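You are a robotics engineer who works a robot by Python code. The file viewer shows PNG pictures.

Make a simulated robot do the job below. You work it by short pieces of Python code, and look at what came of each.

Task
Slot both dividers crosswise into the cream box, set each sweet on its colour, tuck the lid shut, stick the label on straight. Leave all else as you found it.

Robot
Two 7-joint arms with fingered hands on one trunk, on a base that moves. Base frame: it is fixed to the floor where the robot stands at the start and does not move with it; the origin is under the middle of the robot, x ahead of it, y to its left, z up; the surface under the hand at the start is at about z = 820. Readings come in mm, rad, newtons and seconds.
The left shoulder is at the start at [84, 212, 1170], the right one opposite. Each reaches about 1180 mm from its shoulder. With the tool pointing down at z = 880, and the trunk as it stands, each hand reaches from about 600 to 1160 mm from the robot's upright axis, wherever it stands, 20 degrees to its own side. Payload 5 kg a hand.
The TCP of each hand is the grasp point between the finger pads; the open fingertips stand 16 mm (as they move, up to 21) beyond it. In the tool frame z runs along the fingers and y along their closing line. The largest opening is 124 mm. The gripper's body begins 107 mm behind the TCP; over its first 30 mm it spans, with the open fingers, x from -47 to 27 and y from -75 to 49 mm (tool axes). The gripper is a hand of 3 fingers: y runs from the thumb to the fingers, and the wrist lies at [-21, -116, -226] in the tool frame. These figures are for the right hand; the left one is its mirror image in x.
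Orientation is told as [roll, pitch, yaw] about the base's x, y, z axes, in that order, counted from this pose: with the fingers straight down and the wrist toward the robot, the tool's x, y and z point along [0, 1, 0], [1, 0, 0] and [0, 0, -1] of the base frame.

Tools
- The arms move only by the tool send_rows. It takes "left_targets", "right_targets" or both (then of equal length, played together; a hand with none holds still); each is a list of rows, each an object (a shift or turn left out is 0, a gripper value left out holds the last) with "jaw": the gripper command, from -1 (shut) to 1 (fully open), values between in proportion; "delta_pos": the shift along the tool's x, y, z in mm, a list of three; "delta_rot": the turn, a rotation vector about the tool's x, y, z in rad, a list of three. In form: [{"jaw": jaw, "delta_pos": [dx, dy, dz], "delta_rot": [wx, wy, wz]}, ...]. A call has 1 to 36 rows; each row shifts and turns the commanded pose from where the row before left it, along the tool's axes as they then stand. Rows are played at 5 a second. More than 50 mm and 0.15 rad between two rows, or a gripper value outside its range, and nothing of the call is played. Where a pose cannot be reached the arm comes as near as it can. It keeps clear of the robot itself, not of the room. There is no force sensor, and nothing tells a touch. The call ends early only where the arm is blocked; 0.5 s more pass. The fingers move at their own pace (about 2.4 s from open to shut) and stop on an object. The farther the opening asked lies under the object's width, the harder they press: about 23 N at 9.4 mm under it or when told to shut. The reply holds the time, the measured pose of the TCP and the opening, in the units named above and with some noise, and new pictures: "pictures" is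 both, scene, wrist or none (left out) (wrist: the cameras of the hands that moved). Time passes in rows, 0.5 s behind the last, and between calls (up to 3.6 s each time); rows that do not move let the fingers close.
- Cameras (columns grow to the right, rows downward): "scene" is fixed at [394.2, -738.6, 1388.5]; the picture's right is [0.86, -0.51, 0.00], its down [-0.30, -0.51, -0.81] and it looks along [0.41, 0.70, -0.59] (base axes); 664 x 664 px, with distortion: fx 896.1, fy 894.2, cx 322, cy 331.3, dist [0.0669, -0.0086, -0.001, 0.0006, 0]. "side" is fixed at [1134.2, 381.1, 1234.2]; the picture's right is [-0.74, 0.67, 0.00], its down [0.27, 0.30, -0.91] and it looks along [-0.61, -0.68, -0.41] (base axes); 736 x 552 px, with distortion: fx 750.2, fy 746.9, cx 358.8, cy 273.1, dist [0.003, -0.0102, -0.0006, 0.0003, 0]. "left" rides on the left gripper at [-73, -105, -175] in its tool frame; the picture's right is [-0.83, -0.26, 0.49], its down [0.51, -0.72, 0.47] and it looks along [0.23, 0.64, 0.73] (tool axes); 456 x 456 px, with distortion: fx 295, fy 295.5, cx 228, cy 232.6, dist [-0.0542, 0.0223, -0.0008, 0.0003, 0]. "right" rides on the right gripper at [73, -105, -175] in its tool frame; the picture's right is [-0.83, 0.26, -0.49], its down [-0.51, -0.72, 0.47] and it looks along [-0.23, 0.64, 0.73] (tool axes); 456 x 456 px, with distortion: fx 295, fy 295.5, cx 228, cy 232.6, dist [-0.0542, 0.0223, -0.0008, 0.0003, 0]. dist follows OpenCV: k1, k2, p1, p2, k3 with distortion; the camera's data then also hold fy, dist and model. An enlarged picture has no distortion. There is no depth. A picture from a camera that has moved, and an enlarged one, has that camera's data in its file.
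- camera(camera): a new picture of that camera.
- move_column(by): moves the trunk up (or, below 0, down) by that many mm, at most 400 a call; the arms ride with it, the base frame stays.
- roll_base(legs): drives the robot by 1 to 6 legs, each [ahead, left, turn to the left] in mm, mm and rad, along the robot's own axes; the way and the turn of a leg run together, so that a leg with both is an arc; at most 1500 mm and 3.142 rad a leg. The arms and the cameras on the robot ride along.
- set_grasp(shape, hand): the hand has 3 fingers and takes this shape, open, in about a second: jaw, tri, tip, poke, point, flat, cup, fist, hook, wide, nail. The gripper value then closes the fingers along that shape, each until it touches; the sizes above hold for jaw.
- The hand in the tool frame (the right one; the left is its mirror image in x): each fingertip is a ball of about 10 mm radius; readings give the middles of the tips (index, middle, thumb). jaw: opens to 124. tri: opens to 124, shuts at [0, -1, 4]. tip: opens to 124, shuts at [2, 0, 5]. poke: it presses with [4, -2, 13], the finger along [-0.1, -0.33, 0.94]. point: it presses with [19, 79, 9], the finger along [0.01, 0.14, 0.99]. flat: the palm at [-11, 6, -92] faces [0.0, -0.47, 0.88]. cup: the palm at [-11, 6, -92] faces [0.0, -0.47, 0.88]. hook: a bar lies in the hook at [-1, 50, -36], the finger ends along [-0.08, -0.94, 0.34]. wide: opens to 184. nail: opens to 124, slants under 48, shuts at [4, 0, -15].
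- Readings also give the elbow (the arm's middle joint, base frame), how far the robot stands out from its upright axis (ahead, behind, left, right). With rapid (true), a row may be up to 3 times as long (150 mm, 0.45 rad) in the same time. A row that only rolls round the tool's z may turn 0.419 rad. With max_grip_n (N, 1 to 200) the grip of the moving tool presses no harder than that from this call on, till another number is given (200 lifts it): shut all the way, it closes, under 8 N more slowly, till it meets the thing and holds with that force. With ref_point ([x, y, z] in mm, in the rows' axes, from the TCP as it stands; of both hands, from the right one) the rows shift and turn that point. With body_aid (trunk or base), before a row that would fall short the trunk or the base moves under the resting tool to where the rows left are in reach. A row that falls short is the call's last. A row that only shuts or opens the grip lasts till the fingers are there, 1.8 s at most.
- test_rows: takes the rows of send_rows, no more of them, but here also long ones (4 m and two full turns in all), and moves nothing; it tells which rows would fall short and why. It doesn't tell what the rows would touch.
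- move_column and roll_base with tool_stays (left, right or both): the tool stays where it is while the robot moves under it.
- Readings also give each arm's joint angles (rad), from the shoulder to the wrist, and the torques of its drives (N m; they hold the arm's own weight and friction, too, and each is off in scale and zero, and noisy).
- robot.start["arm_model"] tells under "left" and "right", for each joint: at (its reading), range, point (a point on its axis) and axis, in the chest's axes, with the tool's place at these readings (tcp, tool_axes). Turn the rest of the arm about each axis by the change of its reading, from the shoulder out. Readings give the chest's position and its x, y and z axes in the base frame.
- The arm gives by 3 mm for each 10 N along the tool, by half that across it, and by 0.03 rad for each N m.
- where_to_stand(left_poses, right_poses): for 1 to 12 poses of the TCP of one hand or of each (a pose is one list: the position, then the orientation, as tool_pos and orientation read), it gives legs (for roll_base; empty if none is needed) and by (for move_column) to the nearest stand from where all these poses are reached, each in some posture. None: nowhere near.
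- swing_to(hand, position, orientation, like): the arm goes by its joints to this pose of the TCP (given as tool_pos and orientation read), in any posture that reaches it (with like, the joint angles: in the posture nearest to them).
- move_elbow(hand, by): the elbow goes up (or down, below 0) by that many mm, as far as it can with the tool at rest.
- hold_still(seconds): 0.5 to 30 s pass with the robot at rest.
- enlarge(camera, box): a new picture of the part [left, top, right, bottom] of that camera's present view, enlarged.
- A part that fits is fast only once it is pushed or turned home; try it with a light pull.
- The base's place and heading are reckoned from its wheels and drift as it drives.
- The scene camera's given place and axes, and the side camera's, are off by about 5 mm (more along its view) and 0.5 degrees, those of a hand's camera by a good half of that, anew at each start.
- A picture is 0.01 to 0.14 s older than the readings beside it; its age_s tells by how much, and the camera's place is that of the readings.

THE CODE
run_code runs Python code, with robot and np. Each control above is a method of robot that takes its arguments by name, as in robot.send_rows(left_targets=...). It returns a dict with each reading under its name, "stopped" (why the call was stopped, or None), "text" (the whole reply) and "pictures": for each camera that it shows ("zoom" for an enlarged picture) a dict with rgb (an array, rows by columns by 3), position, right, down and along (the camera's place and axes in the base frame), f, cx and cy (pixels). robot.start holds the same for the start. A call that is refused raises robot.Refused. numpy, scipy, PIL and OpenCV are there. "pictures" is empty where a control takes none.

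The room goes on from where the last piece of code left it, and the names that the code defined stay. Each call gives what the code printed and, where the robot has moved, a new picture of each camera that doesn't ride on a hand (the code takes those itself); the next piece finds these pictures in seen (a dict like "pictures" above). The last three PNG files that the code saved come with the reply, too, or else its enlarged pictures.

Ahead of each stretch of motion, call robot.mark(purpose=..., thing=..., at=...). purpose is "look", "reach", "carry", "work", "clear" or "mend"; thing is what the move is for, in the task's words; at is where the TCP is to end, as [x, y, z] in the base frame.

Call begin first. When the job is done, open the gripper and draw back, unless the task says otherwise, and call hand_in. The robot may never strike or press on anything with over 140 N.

Request:
begin()

```text
The code runs in /workdir/runs/start0.
t: 0.0
left_tool_pos: [704.7, 127.0, 969.9]
left_orientation: [-0.001, 0.0, 0.0]
left_finger_gap: 123.9
left_shape: jaw
left_fingertips: [[-9.4, 70.6, 4.6], [16.5, 71.2, 4.6], [0.1, -72.6, 1.7]]
left_joint angles: [1.304, 0.401, -0.443, 2.131, 0.452, -2.009, 0.642]
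left_joint torques: [33.89, 3.88, 8.06, 5.18, -0.54, 1.52, 0.0]
left_elbow: [412.7, 385.1, 865.2]
right_tool_pos: [512.8, -442.6, 1004.4]
right_orientation: [0.001, 0.0, 0.001]
right_finger_gap: 123.7
right_shape: jaw
right_fingertips: [[9.3, 71.3, 3.5], [-16.3, 72.1, 5.6], [0.6, -72.3, 2.2]]
right_joint angles: [0.583, 2.56, -0.525, 2.388, 0.983, -0.115, 1.405]
right_joint torques: [8.77, 22.92, 7.19, -9.68, 0.14, 0.1, 0.1]
right_elbow: [104.1, -489.1, 1563.5]
trunk travel left (down, up): [-363.0, 200.0]
robot x, y, heading: [1.4, 3.6, -0.002]
stands out: [800.0, 281.0, 471.0, 580.0]
chest position: [69.1, -0.0, 1180.9]
chest axes: [[0.8494, 0.0, -0.5278], [0.0, 1.0, 0.0], [0.5278, 0.0, 0.8494]]
at 0 s; pictures: scene, side
```

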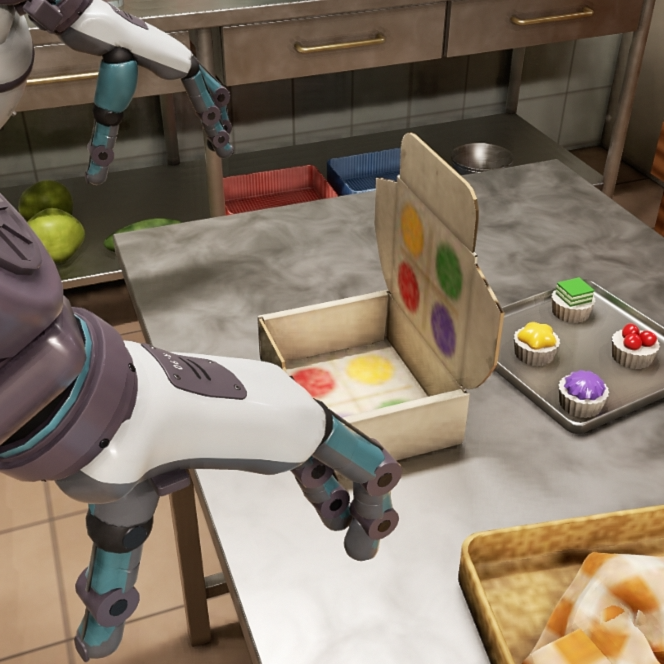

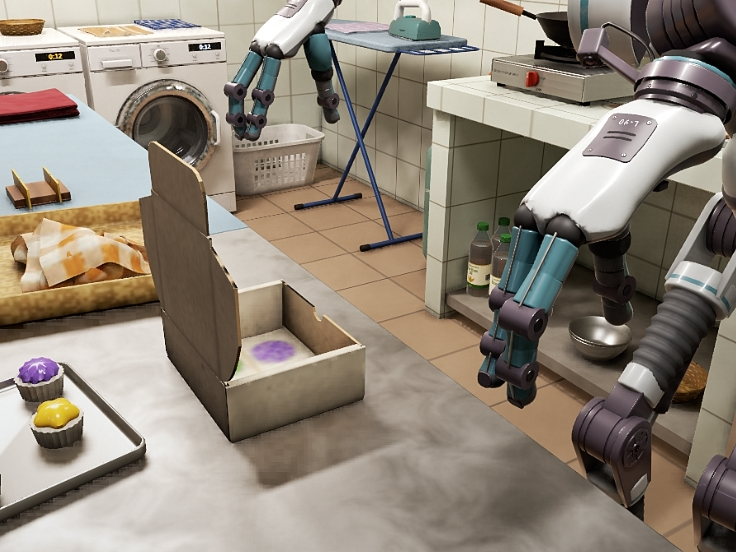

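```python
import numpy as np, cv2, os, json
from PIL import Image
print(robot.start.keys())
print({k:(v if k!='rgb' else v.shape) for k,v in robot.start['pictures']['scene'].items()})
P={}
for c in ['left','right']:
    r=robot.camera(camera=c)
    P[c]=r['pictures'][c]
    print({k:(v if k!='rgb' else v.shape) for k,v in P[c].items()})
    Image.fromarray(P[c]['rgb']).resize((912,912),Image.LANCZOS).save(f'{c}.png')
print(json.dumps(robot.start['arm_model'],default=str))
print(dir(robot))
```

```text
dict_keys(['stopped', 'text', 't', 'left_tool_pos', 'left_orientation', 'left_finger_gap', 'left_shape', 'left_fingertips', 'left_joint angles', 'left_joint torques', 'left_elbow', 'right_tool_pos', 'right_orientation', 'right_finger_gap', 'right_shape', 'right_fingertips', 'right_joint angles', 'right_joint torques', 'right_elbow', 'trunk travel left (down, up)', 'robot x, y, heading', 'stands out', 'chest position', 'chest axes', 'pictures', 'arm_model'])
{'position': array([ 394.2, -738.6, 1388.5]), 'right': array([ 0.8625, -0.506 ,  0.    ]), 'down': array([-0.2967, -0.5057, -0.8101]), 'along': array([ 0.4099,  0.6987, -0.5863]), 'f': 896.1, 'cx': 322.0, 'cy': 331.3, 'fy': 894.2, 'dist': array([ 0.0669, -0.0086, -0.001 ,  0.0006,  0.    ]), 'model': 'radial', 'age_s': 0.116, 'rgb': (664, 664, 3)}
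{'position': array([ 599. ,   54.9, 1144.9]), 'right': array([-0.2608, -0.8306, -0.4922]), 'down': array([-0.7221,  0.5061, -0.4716]), 'along': array([ 0.6408,  0.2324, -0.7317]), 'f': 295.0, 'cx': 228.0, 'cy': 232.6, 'fy': 295.5, 'dist': array([-0.0542,  0.0223, -0.0008,  0.0003,  0.    ]), 'model': 'radial', 'age_s': 0.023, 'rgb': (456, 456, 3)}
{'position': array([ 406.9, -371. , 1178.5]), 'right': array([ 0.2617, -0.8298,  0.4931]), 'down': array([-0.7205, -0.5078, -0.4722]), 'along': array([ 0.6422, -0.2318, -0.7307]), 'f': 295.0, 'cx': 228.0, 'cy': 232.6, 'fy': 295.5, 'dist': array([-0.0542,  0.0223, -0.0008,  0.0003,  0.    ]), 'model': 'radial', 'age_s': 0.042, 'rgb': (456, 456, 3)}
{"left": {"at": [1.30446, 0.40177, -0.44314, 2.13175, 0.45187, -2.0094, 0.64228], "range": [[-1.15192, 2.96706], [-0.40143, 2.56563], [-2.56563, 2.56563], [0.03491, 2.51327], [-2.86234, 2.86234], [-2.00713, 2.00713], [-3.00197, 3.00197]], "point": [[20.0, 127.9, 0.0], [20.0, 211.7, 0.0], [147.4, 267.8, -34.8], [459.1, 384.6, -86.2], [474.8, 312.4, 39.5], [434.6, 149.5, 288.6], [485.8, 149.5, 268.7]], "axis": [[0.0, -1.0, 0.0], [0.2632, 0.0, 0.9647], [-0.8879, -0.3911, 0.2422], [0.228, -0.8314, -0.5067], [0.134, 0.5422, -0.8295], [-0.2159, -0.8009, -0.5585], [-0.9326, -0.0003, 0.361]], "slides": [false, false, false, false, false, false, false], "tcp": [651.9, 128.2, 158.1], "tool_axes": [[-0.0004, 1.0, -0.0002], [0.8495, 0.0005, 0.5275], [0.5275, 0.0, -0.8495]]}, "right": {"at": [0.58259, 2.56005, -0.52569, 2.38778, 0.98175, -0.11537, 1.40482], "range": [[-1.15192, 2.96706], [-0.40143, 2.56563], [-2.56563, 2.56563], [0.03491, 2.51327], [-2.86234, 2.86234], [-2.00713, 2.00713], [-3.00197, 3.00197]], "point": [[20.0, -128.0, 0.0], [20.0, -211.7, 0.0], [-46.0, -290.6, 100.1], [-168.6, -489.6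, 342.6], [-25.1, -498.0, 318.1], [255.2, -463.9, 215.8], [306.5, -463.9, 196.0]], "axis": [[0.0, -1.0, 0.0], [-0.835, 0.0, -0.5503], [-0.4598, -0.5494, 0.6977], [0.1575, 0.7228, 0.6729], [0.9334, 0.1136, -0.3405], [0.3557, -0.1653, 0.9199], [0.9327, 0.0001, -0.3606]], "slides": [false, false, false, false, false, false, false], "tcp": [472.5, -442.5, 85.4], "tool_axes": [[-0.0001, 1.0, 0.0001], [0.8493, 0.0, 0.5279], [0.5279, 0.0001, -0.8493]]}}
['Refused', '__class__', '__delattr__', '__dict__', '__dir__', '__doc__', '__eq__', '__firstlineno__', '__format__', '__ge__', '__getattr__', '__getattribute__', '__getstate__', '__gt__', '__hash__', '__init__', '__init_subclass__', '__le__', '__lt__', '__module__', '__ne__', '__new__', '__reduce__', '__reduce_ex__', '__repr__', '__setattr__', '__sizeof__', '__static_attributes__', '__str__', '__subclasshook__', '__weakref__', '_answer', '_n', 'start']
at 0 s; pictures: left.png, right.png
```

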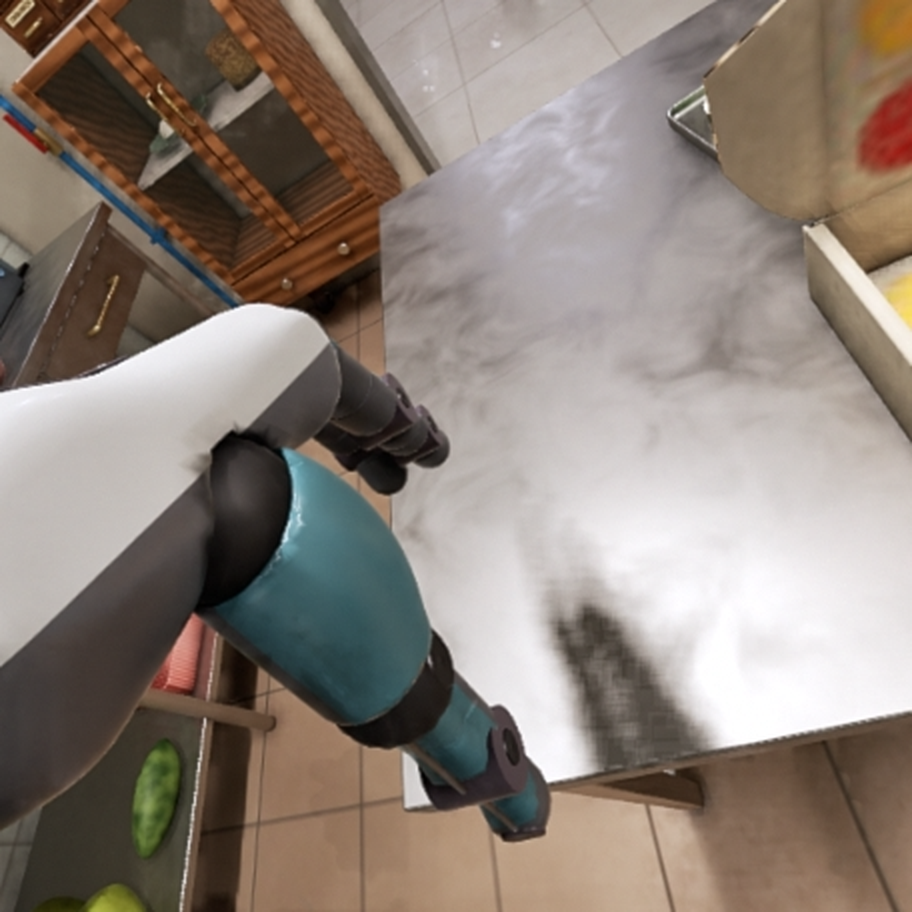

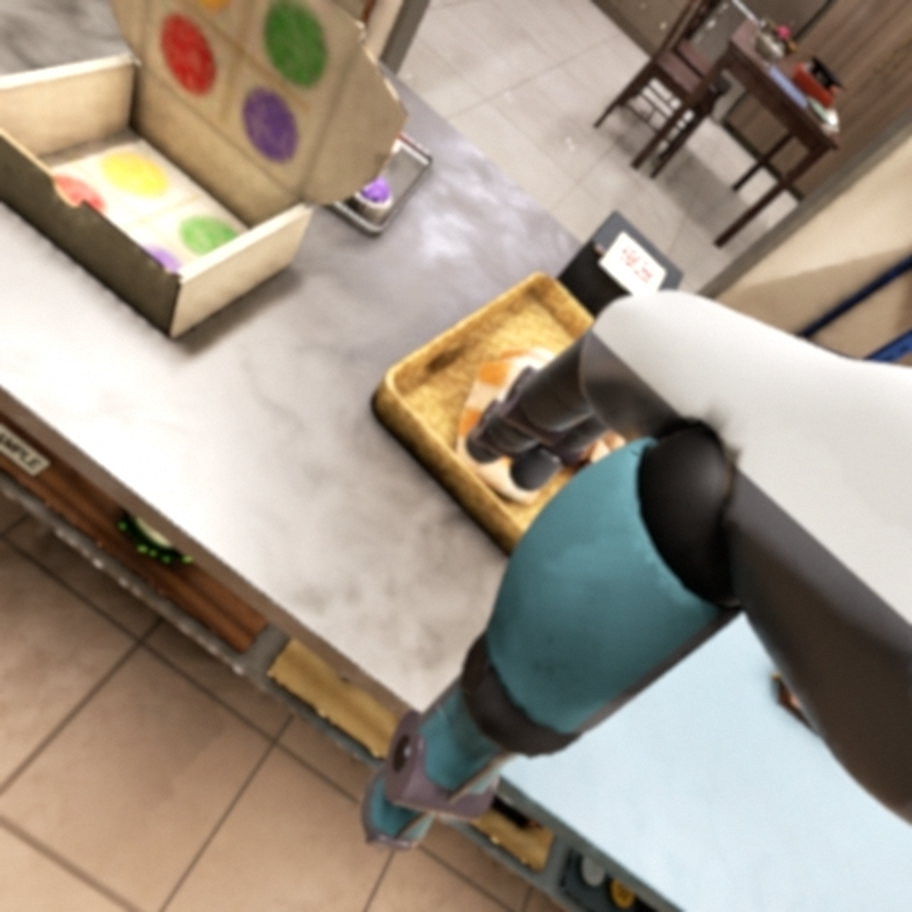

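```python
def zoom(cam,box,name=None):
    r=robot.enlarge(camera=cam,box=list(box))
    p=r['pictures']['zoom']
    if name: Image.fromarray(p['rgb']).save(name)
    return p
Z={}
Z['div']=zoom('side',[0,140,120,240],'a.png')
Z['lab']=zoom('right',[260,80,360,180],'b.png')
Z['box']=zoom('scene',[240,120,540,480],'c.png')
for k in Z: print({kk:(v if kk!='rgb' else v.shape) for kk,v in Z[k].items()})
```

```text
{'position': array([1134.2,  381.1, 1234.2]), 'right': array([-0.7419,  0.6705,  0.    ]), 'down': array([ 0.2735,  0.3026, -0.913 ]), 'along': array([-0.6122, -0.6774, -0.4079]), 'f': 4113.4, 'cx': 2006.6, 'cy': 732.2, 'age_s': 0.084, 'rgb': (550, 736, 3)}
{'position': array([ 406.9, -371. , 1178.5]), 'right': array([ 0.2617, -0.8298,  0.4931]), 'down': array([-0.7205, -0.5078, -0.4722]), 'along': array([ 0.6422, -0.2318, -0.7307]), 'f': 1310.0, 'cx': -142.1, 'cy': 689.7, 'age_s': 0.042, 'rgb': (456, 456, 3)}
{'position': array([ 394.2, -738.6, 1388.5]), 'right': array([ 0.8625, -0.506 ,  0.    ]), 'down': array([-0.2967, -0.5057, -0.8101]), 'along': array([ 0.4099,  0.6987, -0.5863]), 'f': 1655.5, 'cx': 207.1, 'cy': 389.1, 'age_s': 0.116, 'rgb': (664, 664, 3)}
at 0 s; pictures: a.png, b.png, c.png
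```

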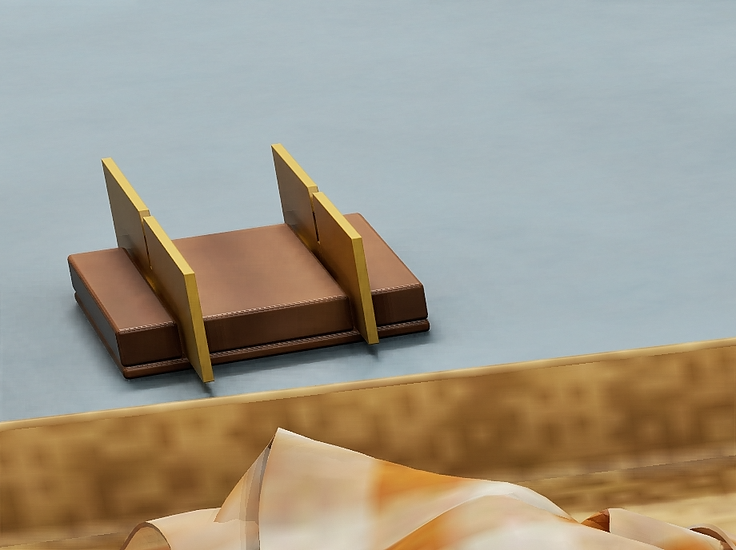

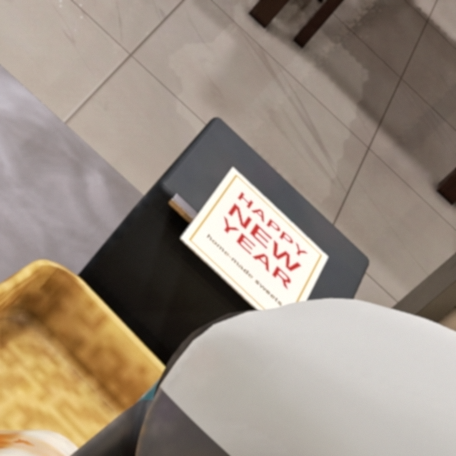

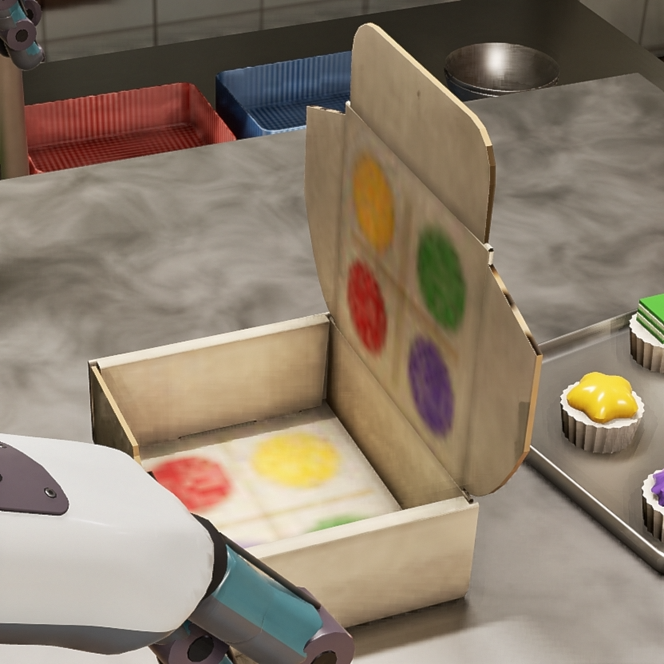

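```python
Z['sbox']=zoom('side',[110,130,400,450],'a.png')
Z['tray']=zoom('scene',[484,260,664,440],'b.png')
Z['rbox']=zoom('right',[0,0,220,220],'c.png')
```

```text
at 0 s; pictures: a.png, b.png, c.png
```

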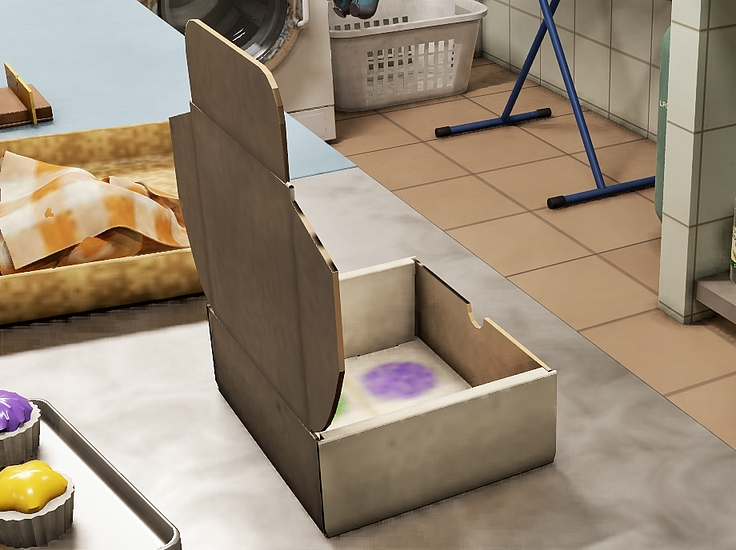

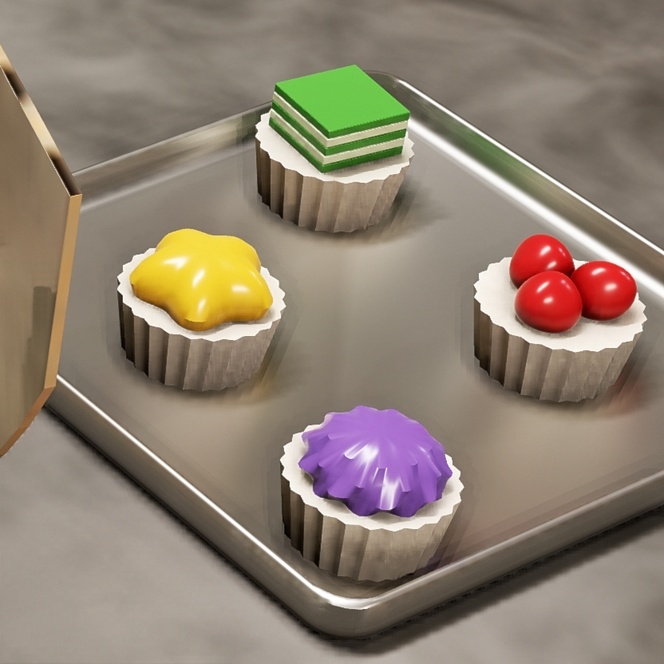

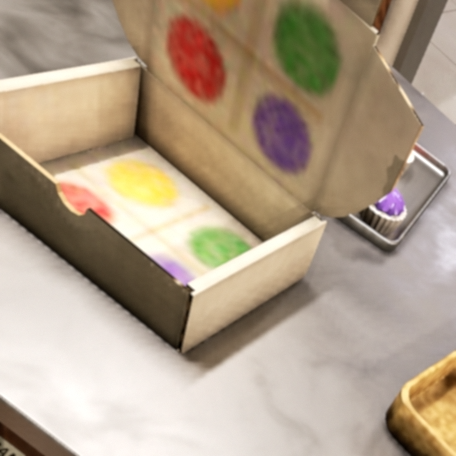

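```python
def ray(p,u,v):
    f=p['f']; fy=p.get('fy',f)
    if 'dist' in p and p['dist'] is not None:
        K=np.array([[f,0,p['cx']],[0,fy,p['cy']],[0,0,1.]])
        xy=cv2.undistortPoints(np.array([[[u,v]]],float),K,np.array(p['dist'],float))[0,0]
    else:
        xy=np.array([(u-p['cx'])/f,(v-p['cy'])/fy])
    d=np.array(p['along'])+xy[0]*np.array(p['right'])+xy[1]*np.array(p['down'])
    return np.array(p['position'],float), d/np.linalg.norm(d)
def onz(p,u,v,z):
    o,d=ray(p,u,v); return o+d*(z-o[2])/d[2]
def onplane(p,u,v,pt,n):
    o,d=ray(p,u,v); n=np.array(n,float); return o+d*np.dot(np.array(pt)-o,n)/np.dot(d,n)
def tri(*obs):
    A=np.zeros((3,3));b=np.zeros(3);rs=[]
    for p,u,v in obs:
        o,d=ray(p,u,v);M=np.eye(3)-np.outer(d,d);A+=M;b+=M@o;rs.append((o,M))
    x=np.linalg.solve(A,b)
    return x,[round(float(np.linalg.norm(M@(x-o))),1) for o,M in rs]
def proj(p,X):
    X=np.atleast_2d(np.array(X,float))-np.array(p['position'])
    c=np.stack([X@np.array(p['right']),X@np.array(p['down']),X@np.array(p['along'])],1)
    x=c[:,0]/c[:,2];y=c[:,1]/c[:,2]
    if 'dist' in p and p['dist'] is not None:
        k1,k2,p1,p2,k3=p['dist'];r2=x*x+y*y;g=1+k1*r2+k2*r2*r2+k3*r2**3
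        x,y=x*g+2*p1*x*y+p2*(r2+2*x*x),y*g+p1*(r2+2*y*y)+2*p2*x*y
    return np.stack([p['f']*x+p['cx'],p.get('fy',p['f'])*y+p['cy']],1)
np.set_printoptions(precision=1,suppress=True)
Z['s1']=zoom('scene',[360,120,520,280],'a.png')
Z['s2']=zoom('scene',[370,270,530,430],'b.png')
Z['s3']=zoom('scene',[245,275,405,435],'c.png')
```

```text
at 0 s; pictures: a.png, b.png, c.png
```

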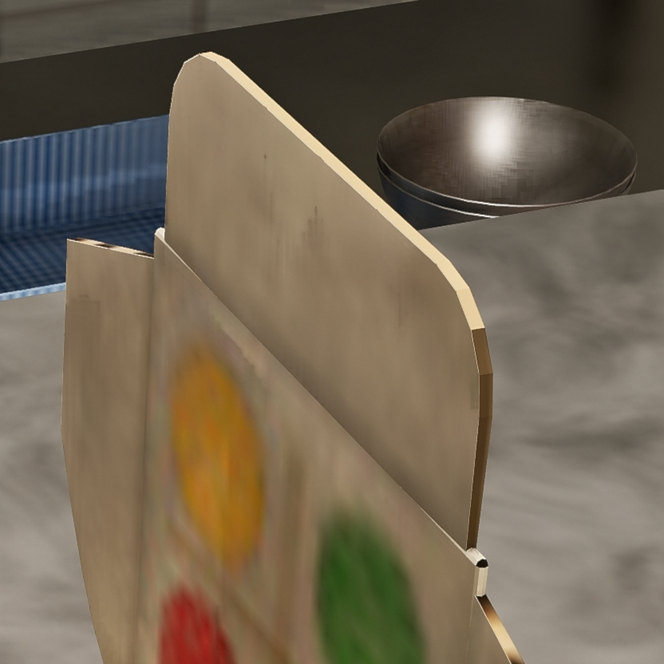

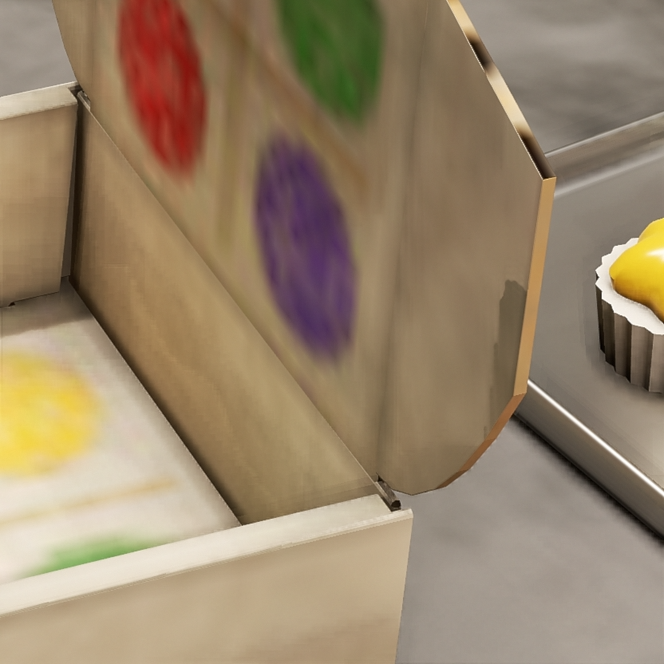

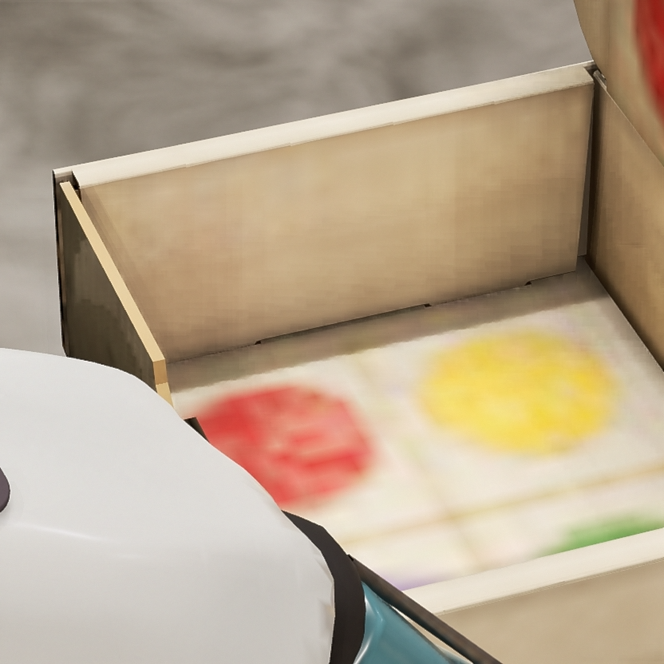

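```python
Z['d1']=zoom('side',[110,130,290,265],'a.png')
Z['d2']=zoom('side',[130,240,310,375],'b.png')
Z['d3']=zoom('side',[150,270,390,450],'c.png')
```

```text
at 0 s; pictures: a.png, b.png, c.png
```

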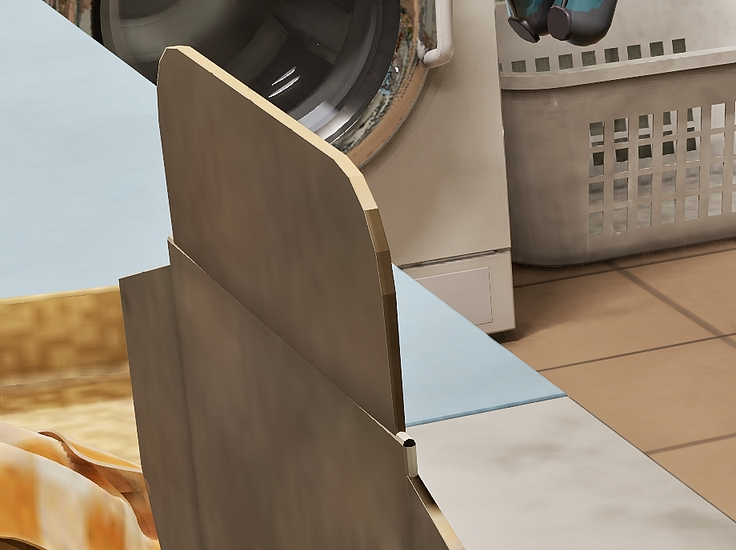

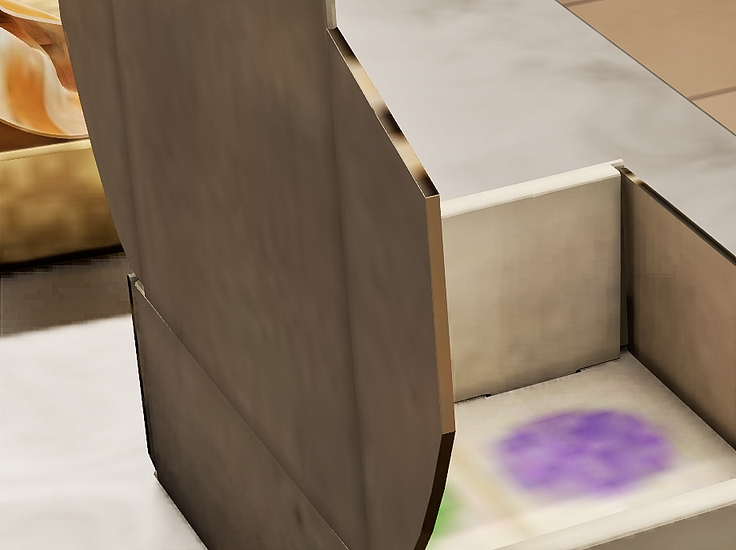

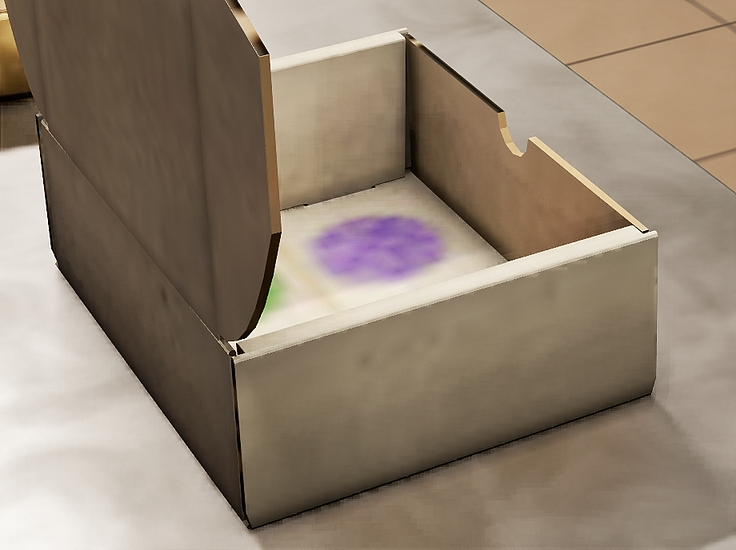

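```python
pts={
'FLtop':[(Z['s3'],53,171),(Z['d3'],657,232)],
'BLtop':[(Z['s3'],592,61),(Z['d3'],232,357)],
'BRtop':[(Z['s2'],412,512),(Z['d2'],128,276)],
'FRtop':[(Z['rbox'],190,291),(Z['d2'],622,160)],
'lidTR':[(Z['s1'],483,562),(Z['d1'],169,238)],
'lidTL':[(Z['s1'],160,230),(Z['d1'],410,443)],
'wingL':[(Z['s1'],67,239),(Z['d2'],439,196)],
'wingR':[(Z['s2'],555,178),(Z['d1'],120,279)],
'wingLroot':[(Z['s1'],153,257),(Z['d2'],337,28)],
'wingRroot':[(Z['s1'],487,596),(Z['d1'],169,266)],
'flapR':[(Z['s1'],463,285),(Z['d1'],174,47)],
'flapL':[(Z['s1'],205,53),(Z['d1'],355,172)],
'BRbot':[(Z['box'],467,596),(Z['d3'],52,252)],
'purple':[(Z['rbox'],165,272),(Z['d3'],378,248)],
}
for k,v in pts.items(): print(k,*tri(*v))
print(onz(Z['d3'],248,527,820),onz(Z['d3'],653,393,820))
S=robot.start['pictures']
print('yellow',tri((S['scene'],537,335),(S['side'],57,412)))
print('purple',tri((S['scene'],584,383),(S['side'],40,370)))
```

```text
FLtop [709.4 -77.9 878.7] [1.5, 1.5]
BLtop [ 848.1 -104.1  879.6] [2.3, 2.3]
BRtop [ 815.6 -279.2  879.8] [1.2, 1.2]
FRtop [ 679.7 -251.3  881. ] [0.5, 0.5]
lidTR [ 817.3 -265.6 1014.2] [1.4, 1.4]
lidTL [ 845.2 -114.1 1013.8] [1.5, 1.5]
wingL [852.9 -66.1 989.1] [1.8, 1.8]
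wingR [ 808.4 -314.4  990.1] [1.0, 1.0]
wingLroot [ 844.5 -113.2 1006.8] [1.6, 1.6]
wingRroot [ 817.7 -267.1 1007. ] [1.1, 1.1]
flapR [ 820.6 -246.5 1064.3] [0.9, 0.9]
flapL [ 841.2 -132.7 1064.2] [1.6, 1.6]
BRbot [ 813.6 -282.3  823.5] [1.8, 1.8]
purple [ 730.8 -207.1  826.3] [2.7, 2.7]
[ 849.1 -106.1  820. ] [712.9 -77.9 820. ]
yellow (array([ 958.2, -211.9,  848.8]), [1.2, 1.2])
purple (array([ 942.9, -293.4,  849.2]), [0.4, 0.4])
at 0 s; pictures: none, as the robot has not moved
```

```python
R0=P['right']
print('rack',onz(Z['div'],128,377,820),onz(Z['div'],430,330,820),onz(Z['div'],76,297,820))
print('div bottoms',onz(Z['div'],210,382,824),onz(Z['div'],374,344,824))
print('rack in right',onz(R0,388,340,835),onz(R0,405,365,835))
for uv in [(232,167),(328,256),(181,238)]:
    print('label',[onz(Z['lab'],*uv,z) for z in (860,900,940)])
print('table front',onz(S['scene'],113,234,820),onz(S['scene'],260,660,820),onz(S['side'],246,228,820),onz(S['side'],640,520,820),onz(S['scene'],556,160,820))
print('basket',onz(S['scene'],465,540,865),onz(R0,190,195,865),onz(R0,272,138,865))
Z['r2']=zoom('right',[340,290,456,406],'a.png')
Z['dv']=zoom('side',[0,160,90,220],'b.png')
Z['r3']=zoom('right',[0,170,150,320],'c.png')
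```

```text
rack [ 760.4 -889.9  820. ] [ 673.3 -872.   820. ] [ 744.4 -981.5  820. ]
div bottoms [ 747.3 -856.3  824. ] [ 696.2 -858.3  824. ]
rack in right [ 688.8 -848.1  835. ] [ 658.3 -890.9  835. ]
label [array([1203.7, -582.1,  860. ]), array([1103.7, -555.6,  900. ]), array([1003.6, -529.1,  940. ])]
label [array([1188. , -660.7,  860. ]), array([1089.9, -624.3,  900. ]), array([ 991.8, -587.9,  940. ])]
label [array([1088.6, -557.5,  860. ]), array([1003. , -534.1,  900. ]), array([ 917.4, -510.7,  940. ])]
table front [669.8 254.5 820. ] [ 550.5 -384.6  820. ] [ 527. -554.  820.] [667.5 190.9 820. ] [1301.2  134.1  820. ]
basket [ 717.2 -400.   865. ] [ 705.9 -396.6  865. ] [ 974.2 -490.7  865. ]
at 0 s; pictures: a.png, b.png, c.png
```

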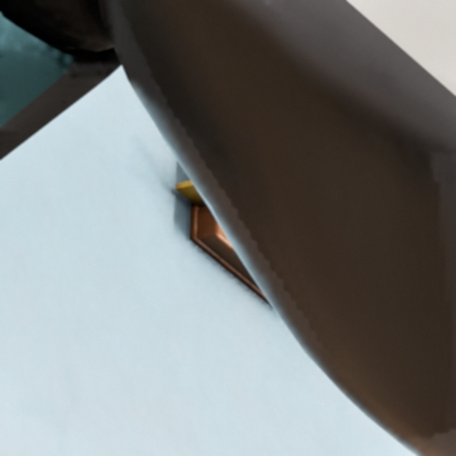

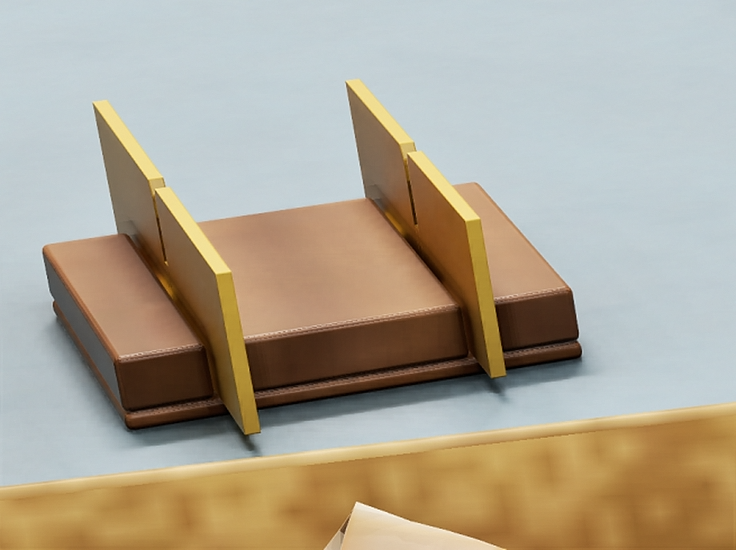

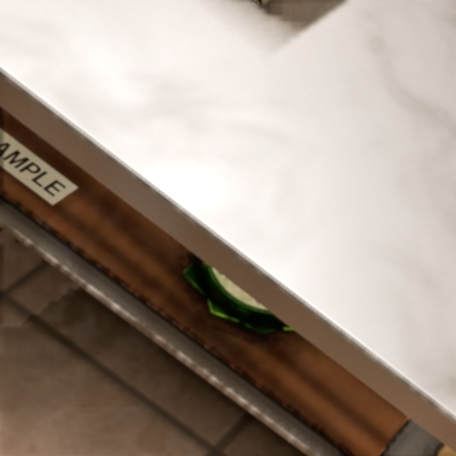

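```python
p=Z['dv']
def vert(p,base,u,v):
    o,d=ray(p,u,v); t=np.dot(base[:2]-o[:2],d[:2])/np.dot(d[:2],d[:2]); return o+t*d
for zb in (822,824,826):
  for nm,b,t,f,s,sb in [('A',(253,433),(225,272),(99,101),(162,183),(165,262)),('B',(498,376),(473,220),(353,81),(413,148),(416,225))]:
    B=onz(p,*b,zb);T=vert(p,B,*t);F=onz(p,*f,T[2]);Sx=onz(p,*s,T[2]);SB=vert(p,Sx,*sb)
    print(nm,zb,B,T,F,'len',np.linalg.norm(F-T).round(1),'ang',np.degrees(np.arctan2((T-F)[1],(T-F)[0])).round(1),'slot',Sx,SB)
print('rack',onz(p,127,428,820),onz(p,582,357,820),onz(p,53,312,820))
B=onz(p,127,428,820);print(vert(p,B,117,360))
Z['dv1']=zoom('side',[10,165,45,210],'a.png')
Z['dv2']=zoom('side',[36,162,70,208],'b.png')
print(Z['dv1']['f'])
```

```text
A 822 [ 745.3 -863.6  822. ] [ 744.9 -863.5  856.2] [  719.8 -1006.4   856.2] len 145.1 ang 80.0 slot [ 732.  -934.4  856.2] [ 734.2 -935.1  839.1]
B 822 [ 693.7 -865.7  822. ] [ 693.5 -865.6  855.9] [ 671.9 -985.8  855.9] len 122.1 ang 79.8 slot [ 682.4 -925.4  855.9] [ 684.3 -926.1  838.9]
A 824 [ 747.2 -857.5  824. ] [ 746.8 -857.4  858. ] [ 721.8 -999.7  858. ] len 144.4 ang 80.0 slot [ 733.9 -928.   858. ] [ 736.1 -928.7  841.1]
B 824 [ 695.9 -859.7  824. ] [ 695.6 -859.6  857.7] [ 674.2 -979.2  857.7] len 121.6 ang 79.8 slot [ 684.5 -919.1  857.7] [ 686.5 -919.7  840.9]
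A 826 [ 749.1 -851.5  826. ] [ 748.7 -851.4  859.8] [ 723.8 -992.9  859.8] len 143.7 ang 80.0 slot [ 735.9 -921.6  859.8] [ 738.1 -922.3  843. ]
B 826 [ 698.  -853.6  826. ] [ 697.7 -853.5  859.6] [ 676.4 -972.6  859.6] len 121.0 ang 79.8 slot [ 686.7 -912.7  859.6] [ 688.7 -913.4  842.8]
rack [ 761.4 -890.1  820. ] [ 673.4 -872.2  820. ] [ 745.8 -978.9  820. ]
[ 760.8 -889.9  834.6]
9144.3
at 0 s; pictures: a.png, b.png
```

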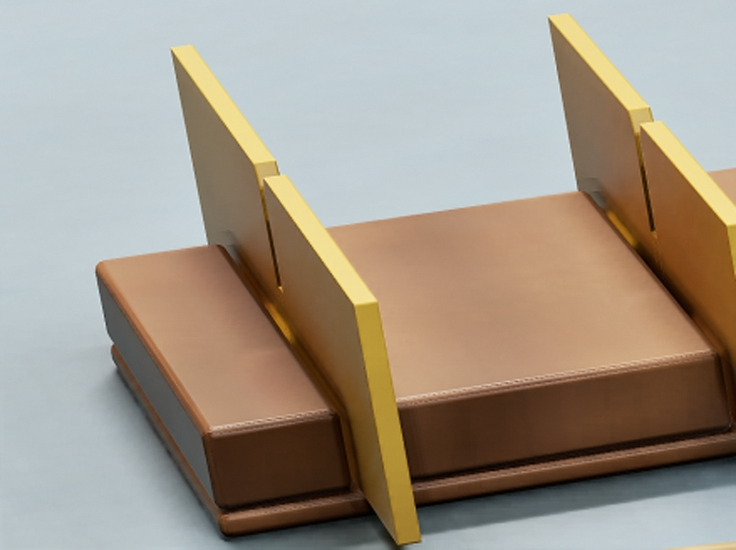

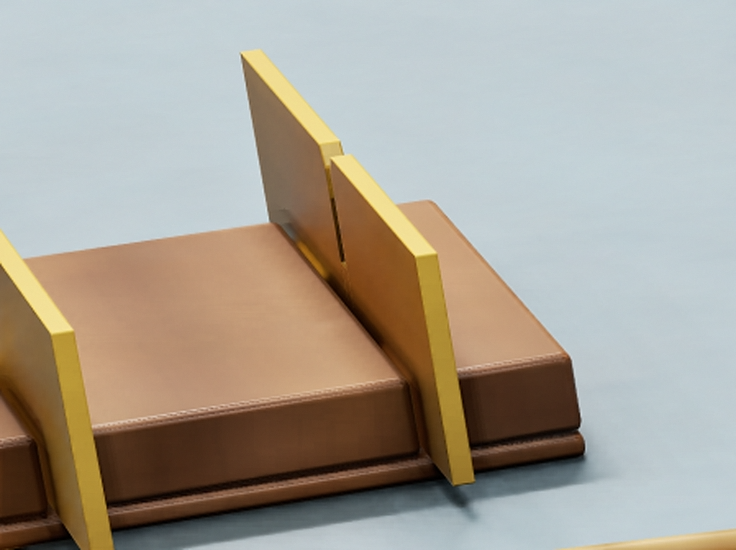

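```python
from scipy.spatial.transform import Rotation as Rot, Slerp
R00=np.array([[0,1,0],[1,0,0],[0,0,-1.]]).T
def ori(r,p,y,deg=True):
    return Rot.from_euler('xyz',[r,p,y],degrees=deg).as_matrix()@R00
def rpy(R,deg=False): return Rot.from_matrix(R@R00.T).as_euler('xyz',degrees=deg)
last=robot.start
def meas(h,r=None):
    r=r or last
    return np.array(r[h+'_tool_pos'],float), ori(*r[h+'_orientation'],deg=False)
AM=robot.start['arm_model']
def fk(h,q,r=None):
    r=r or last
    m=AM[h];T=np.eye(4);pts=[];axs=[]
    for i in range(7):
        a=np.array(m['axis'][i],float);a/=np.linalg.norm(a);pt=np.array(m['point'][i],float)
        pts.append(T[:3,:3]@pt+T[:3,3]);axs.append(T[:3,:3]@a)
        Rr=Rot.from_rotvec(a*(q[i]-m['at'][i])).as_matrix()
        Ti=np.eye(4);Ti[:3,:3]=Rr;Ti[:3,3]=pt-Rr@pt;T=T@Ti
    p=T[:3,:3]@np.array(m['tcp'])+T[:3,3];R=T[:3,:3]@np.array(m['tool_axes']).T
    C=np.array(r['chest axes']).T;c=np.array(r['chest position'])
    return C@p+c,C@R,np.array(pts)@C.T+c,np.array(axs)@C.T
for h in ('left','right'):
    p,R,pts,axs=fk(h,last[h+'_joint angles']);print(h,p,rpy(R,True),'\n',pts)
def rows_between(p0,R0,poses):
    rows=[]
    for P_ in poses:
        p1,R1=P_[0],P_[1]
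        row={'delta_pos':[float(x) for x in R0.T@(np.array(p1)-p0)],'delta_rot':[float(x) for x in Rot.from_matrix(R0.T@R1).as_rotvec()]}
        if len(P_)>2 and P_[2] is not None: row['jaw']=float(P_[2])
        rows.append(row);p0,R0=np.array(p1,float),R1
    return rows
p0,R0_=meas('right')
for tgt in ([734,-928,850],[690,-885,850]):
    r=robot.test_rows(right_targets=rows_between(p0,R0_,[(np.array(tgt)+[0,0,100],ori(0,0,-10)),(tgt,ori(0,0,-10))]))
    print(r['text'])
img=Z['d1']['rgb'].astype(float)
zz=zoom('side',[120,170,270,390]); im=(255*(zz['rgb']/255.)**0.55).astype(np.uint8); Image.fromarray(im).save('a.png')
```

```text
left [706.4 127.8 970.8] [-0.   0.1 -0. ] 
 [[  86.1  127.9 1170.3]
 [  86.1  211.7 1170.3]
 [ 175.9  267.7 1073.5]
 [ 413.5  384.3  865.1]
 [ 493.3  312.1  963.6]
 [ 590.9  149.4 1196.4]
 [ 623.8  149.3 1152.4]]
right [ 515.7 -442.  1004.3] [ 0.1 -0.  -0. ] 
 [[  86.1 -128.  1170.3]
 [  86.1 -211.7 1170.3]
 [  82.8 -290.6 1290.2]
 [ 106.6 -489.6 1560.9]
 [ 215.6 -497.9 1464.4]
 [ 399.8 -463.7 1229.7]
 [ 433.  -463.6 1185.8]]
every row is in reach
right fingertips at the last pose, as now bent (base frame): [[806.0, -932.0, 846.0], [803.0, -957.0, 845.0], [664.0, -916.0, 848.0]]
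every row is in reach
right fingertips at the last pose, as now bent (base frame): [[762.0, -889.0, 845.0], [759.0, -914.0, 845.0], [620.0, -873.0, 847.0]]
at 0 s; pictures: scene, side, a.png
```

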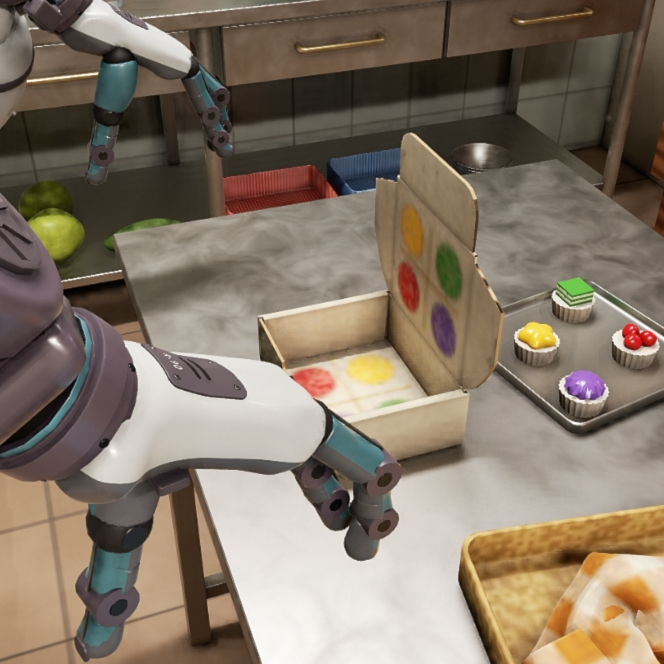

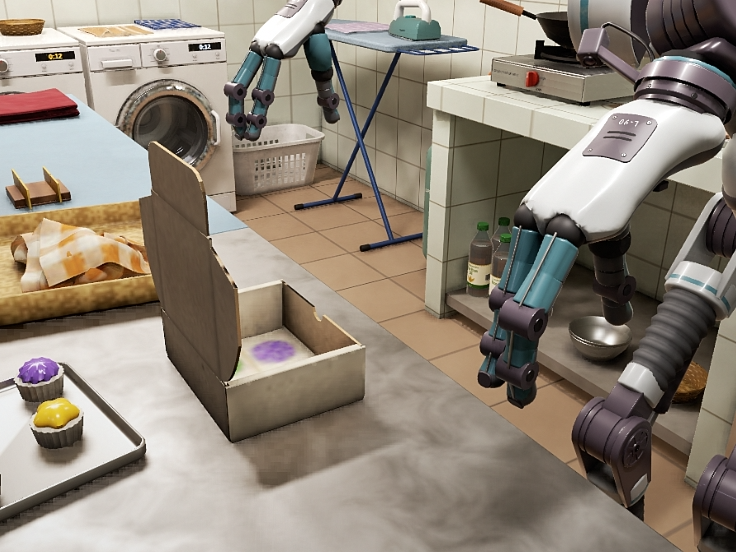

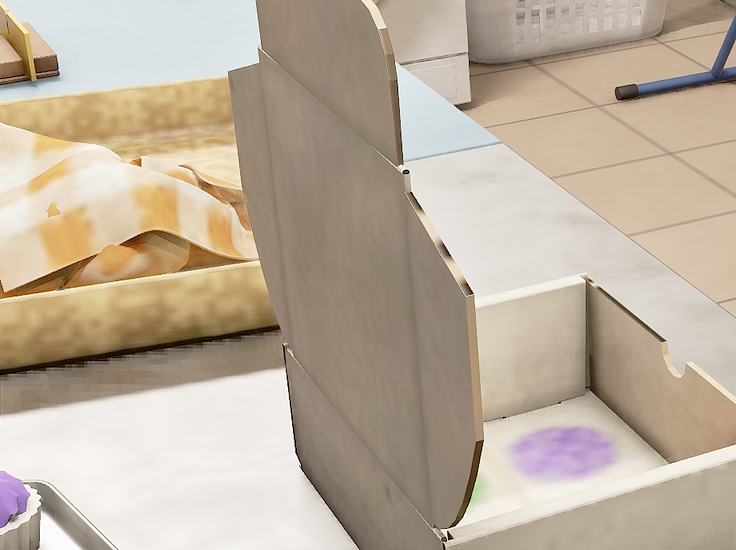

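```python
def tips(h,r=None):
    r=r or last
    p,R=meas(h,r); return p+np.array(r[h+'_fingertips'])@R.T
def draw(p,pts=(),rad=0,lines=(),name=None,gamma=1.0,scale=1):
    im=(255*(p['rgb']/255.)**gamma).astype(np.uint8).copy()
    if scale!=1: im=cv2.resize(im,None,fx=scale,fy=scale,interpolation=cv2.INTER_CUBIC)
    f=lambda uv:tuple(int(round(((x+.5)*scale-.5)*16)) for x in uv)
    for X in pts:
        uv=proj(p,X)[0]; dep=np.dot(np.array(X)-p['position'],p['along'])
        if dep<=0 or np.abs(uv).max()>5000: continue
        cv2.circle(im,f(uv),24,(0,255,0),-1,cv2.LINE_AA,4)
        if rad: cv2.circle(im,f(uv),int(16*scale*rad*p['f']/dep),(0,255,0),1,cv2.LINE_AA,4)
    for a,b in lines:
        L=np.linspace(a,b,8)
        if ((L-p['position'])@p['along']).min()<=5: continue
        uv=proj(p,L)
        if np.abs(uv).max()>20000: continue
        for i in range(7): cv2.line(im,f(uv[i]),f(uv[i+1]),(0,255,255),1,cv2.LINE_AA,4)
    if name: Image.fromarray(im).save(name)
    return im
def zat(cam,X,half,name=None):
    base=S[cam] if cam in S else robot.camera(camera=cam)['pictures'][cam]
    uv=proj(base,X)[0];H,W=base['rgb'].shape[:2]
    hx=half;hy=half*H/W
    l=int(np.clip(uv[0]-hx,0,W-2*hx));t=int(np.clip(uv[1]-hy,0,H-2*hy))
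    return zoom(cam,[l,t,int(l+2*hx),int(t+2*hy)],name)
C0={}
C0['sL']=zat('scene',meas('left')[0]+[0,0,20],85);draw(C0['sL'],tips('left'),10,name='a.png',gamma=.7)
C0['dL']=zat('side',meas('left')[0]+[0,0,20],110);draw(C0['dL'],tips('left'),10,name='b.png',gamma=.7)
C0['dR']=zat('side',meas('right')[0]+[0,0,20],70);draw(C0['dR'],tips('right'),10,name='c.png',gamma=.7)
```

```text
at 0 s; pictures: a.png, b.png, c.png
```

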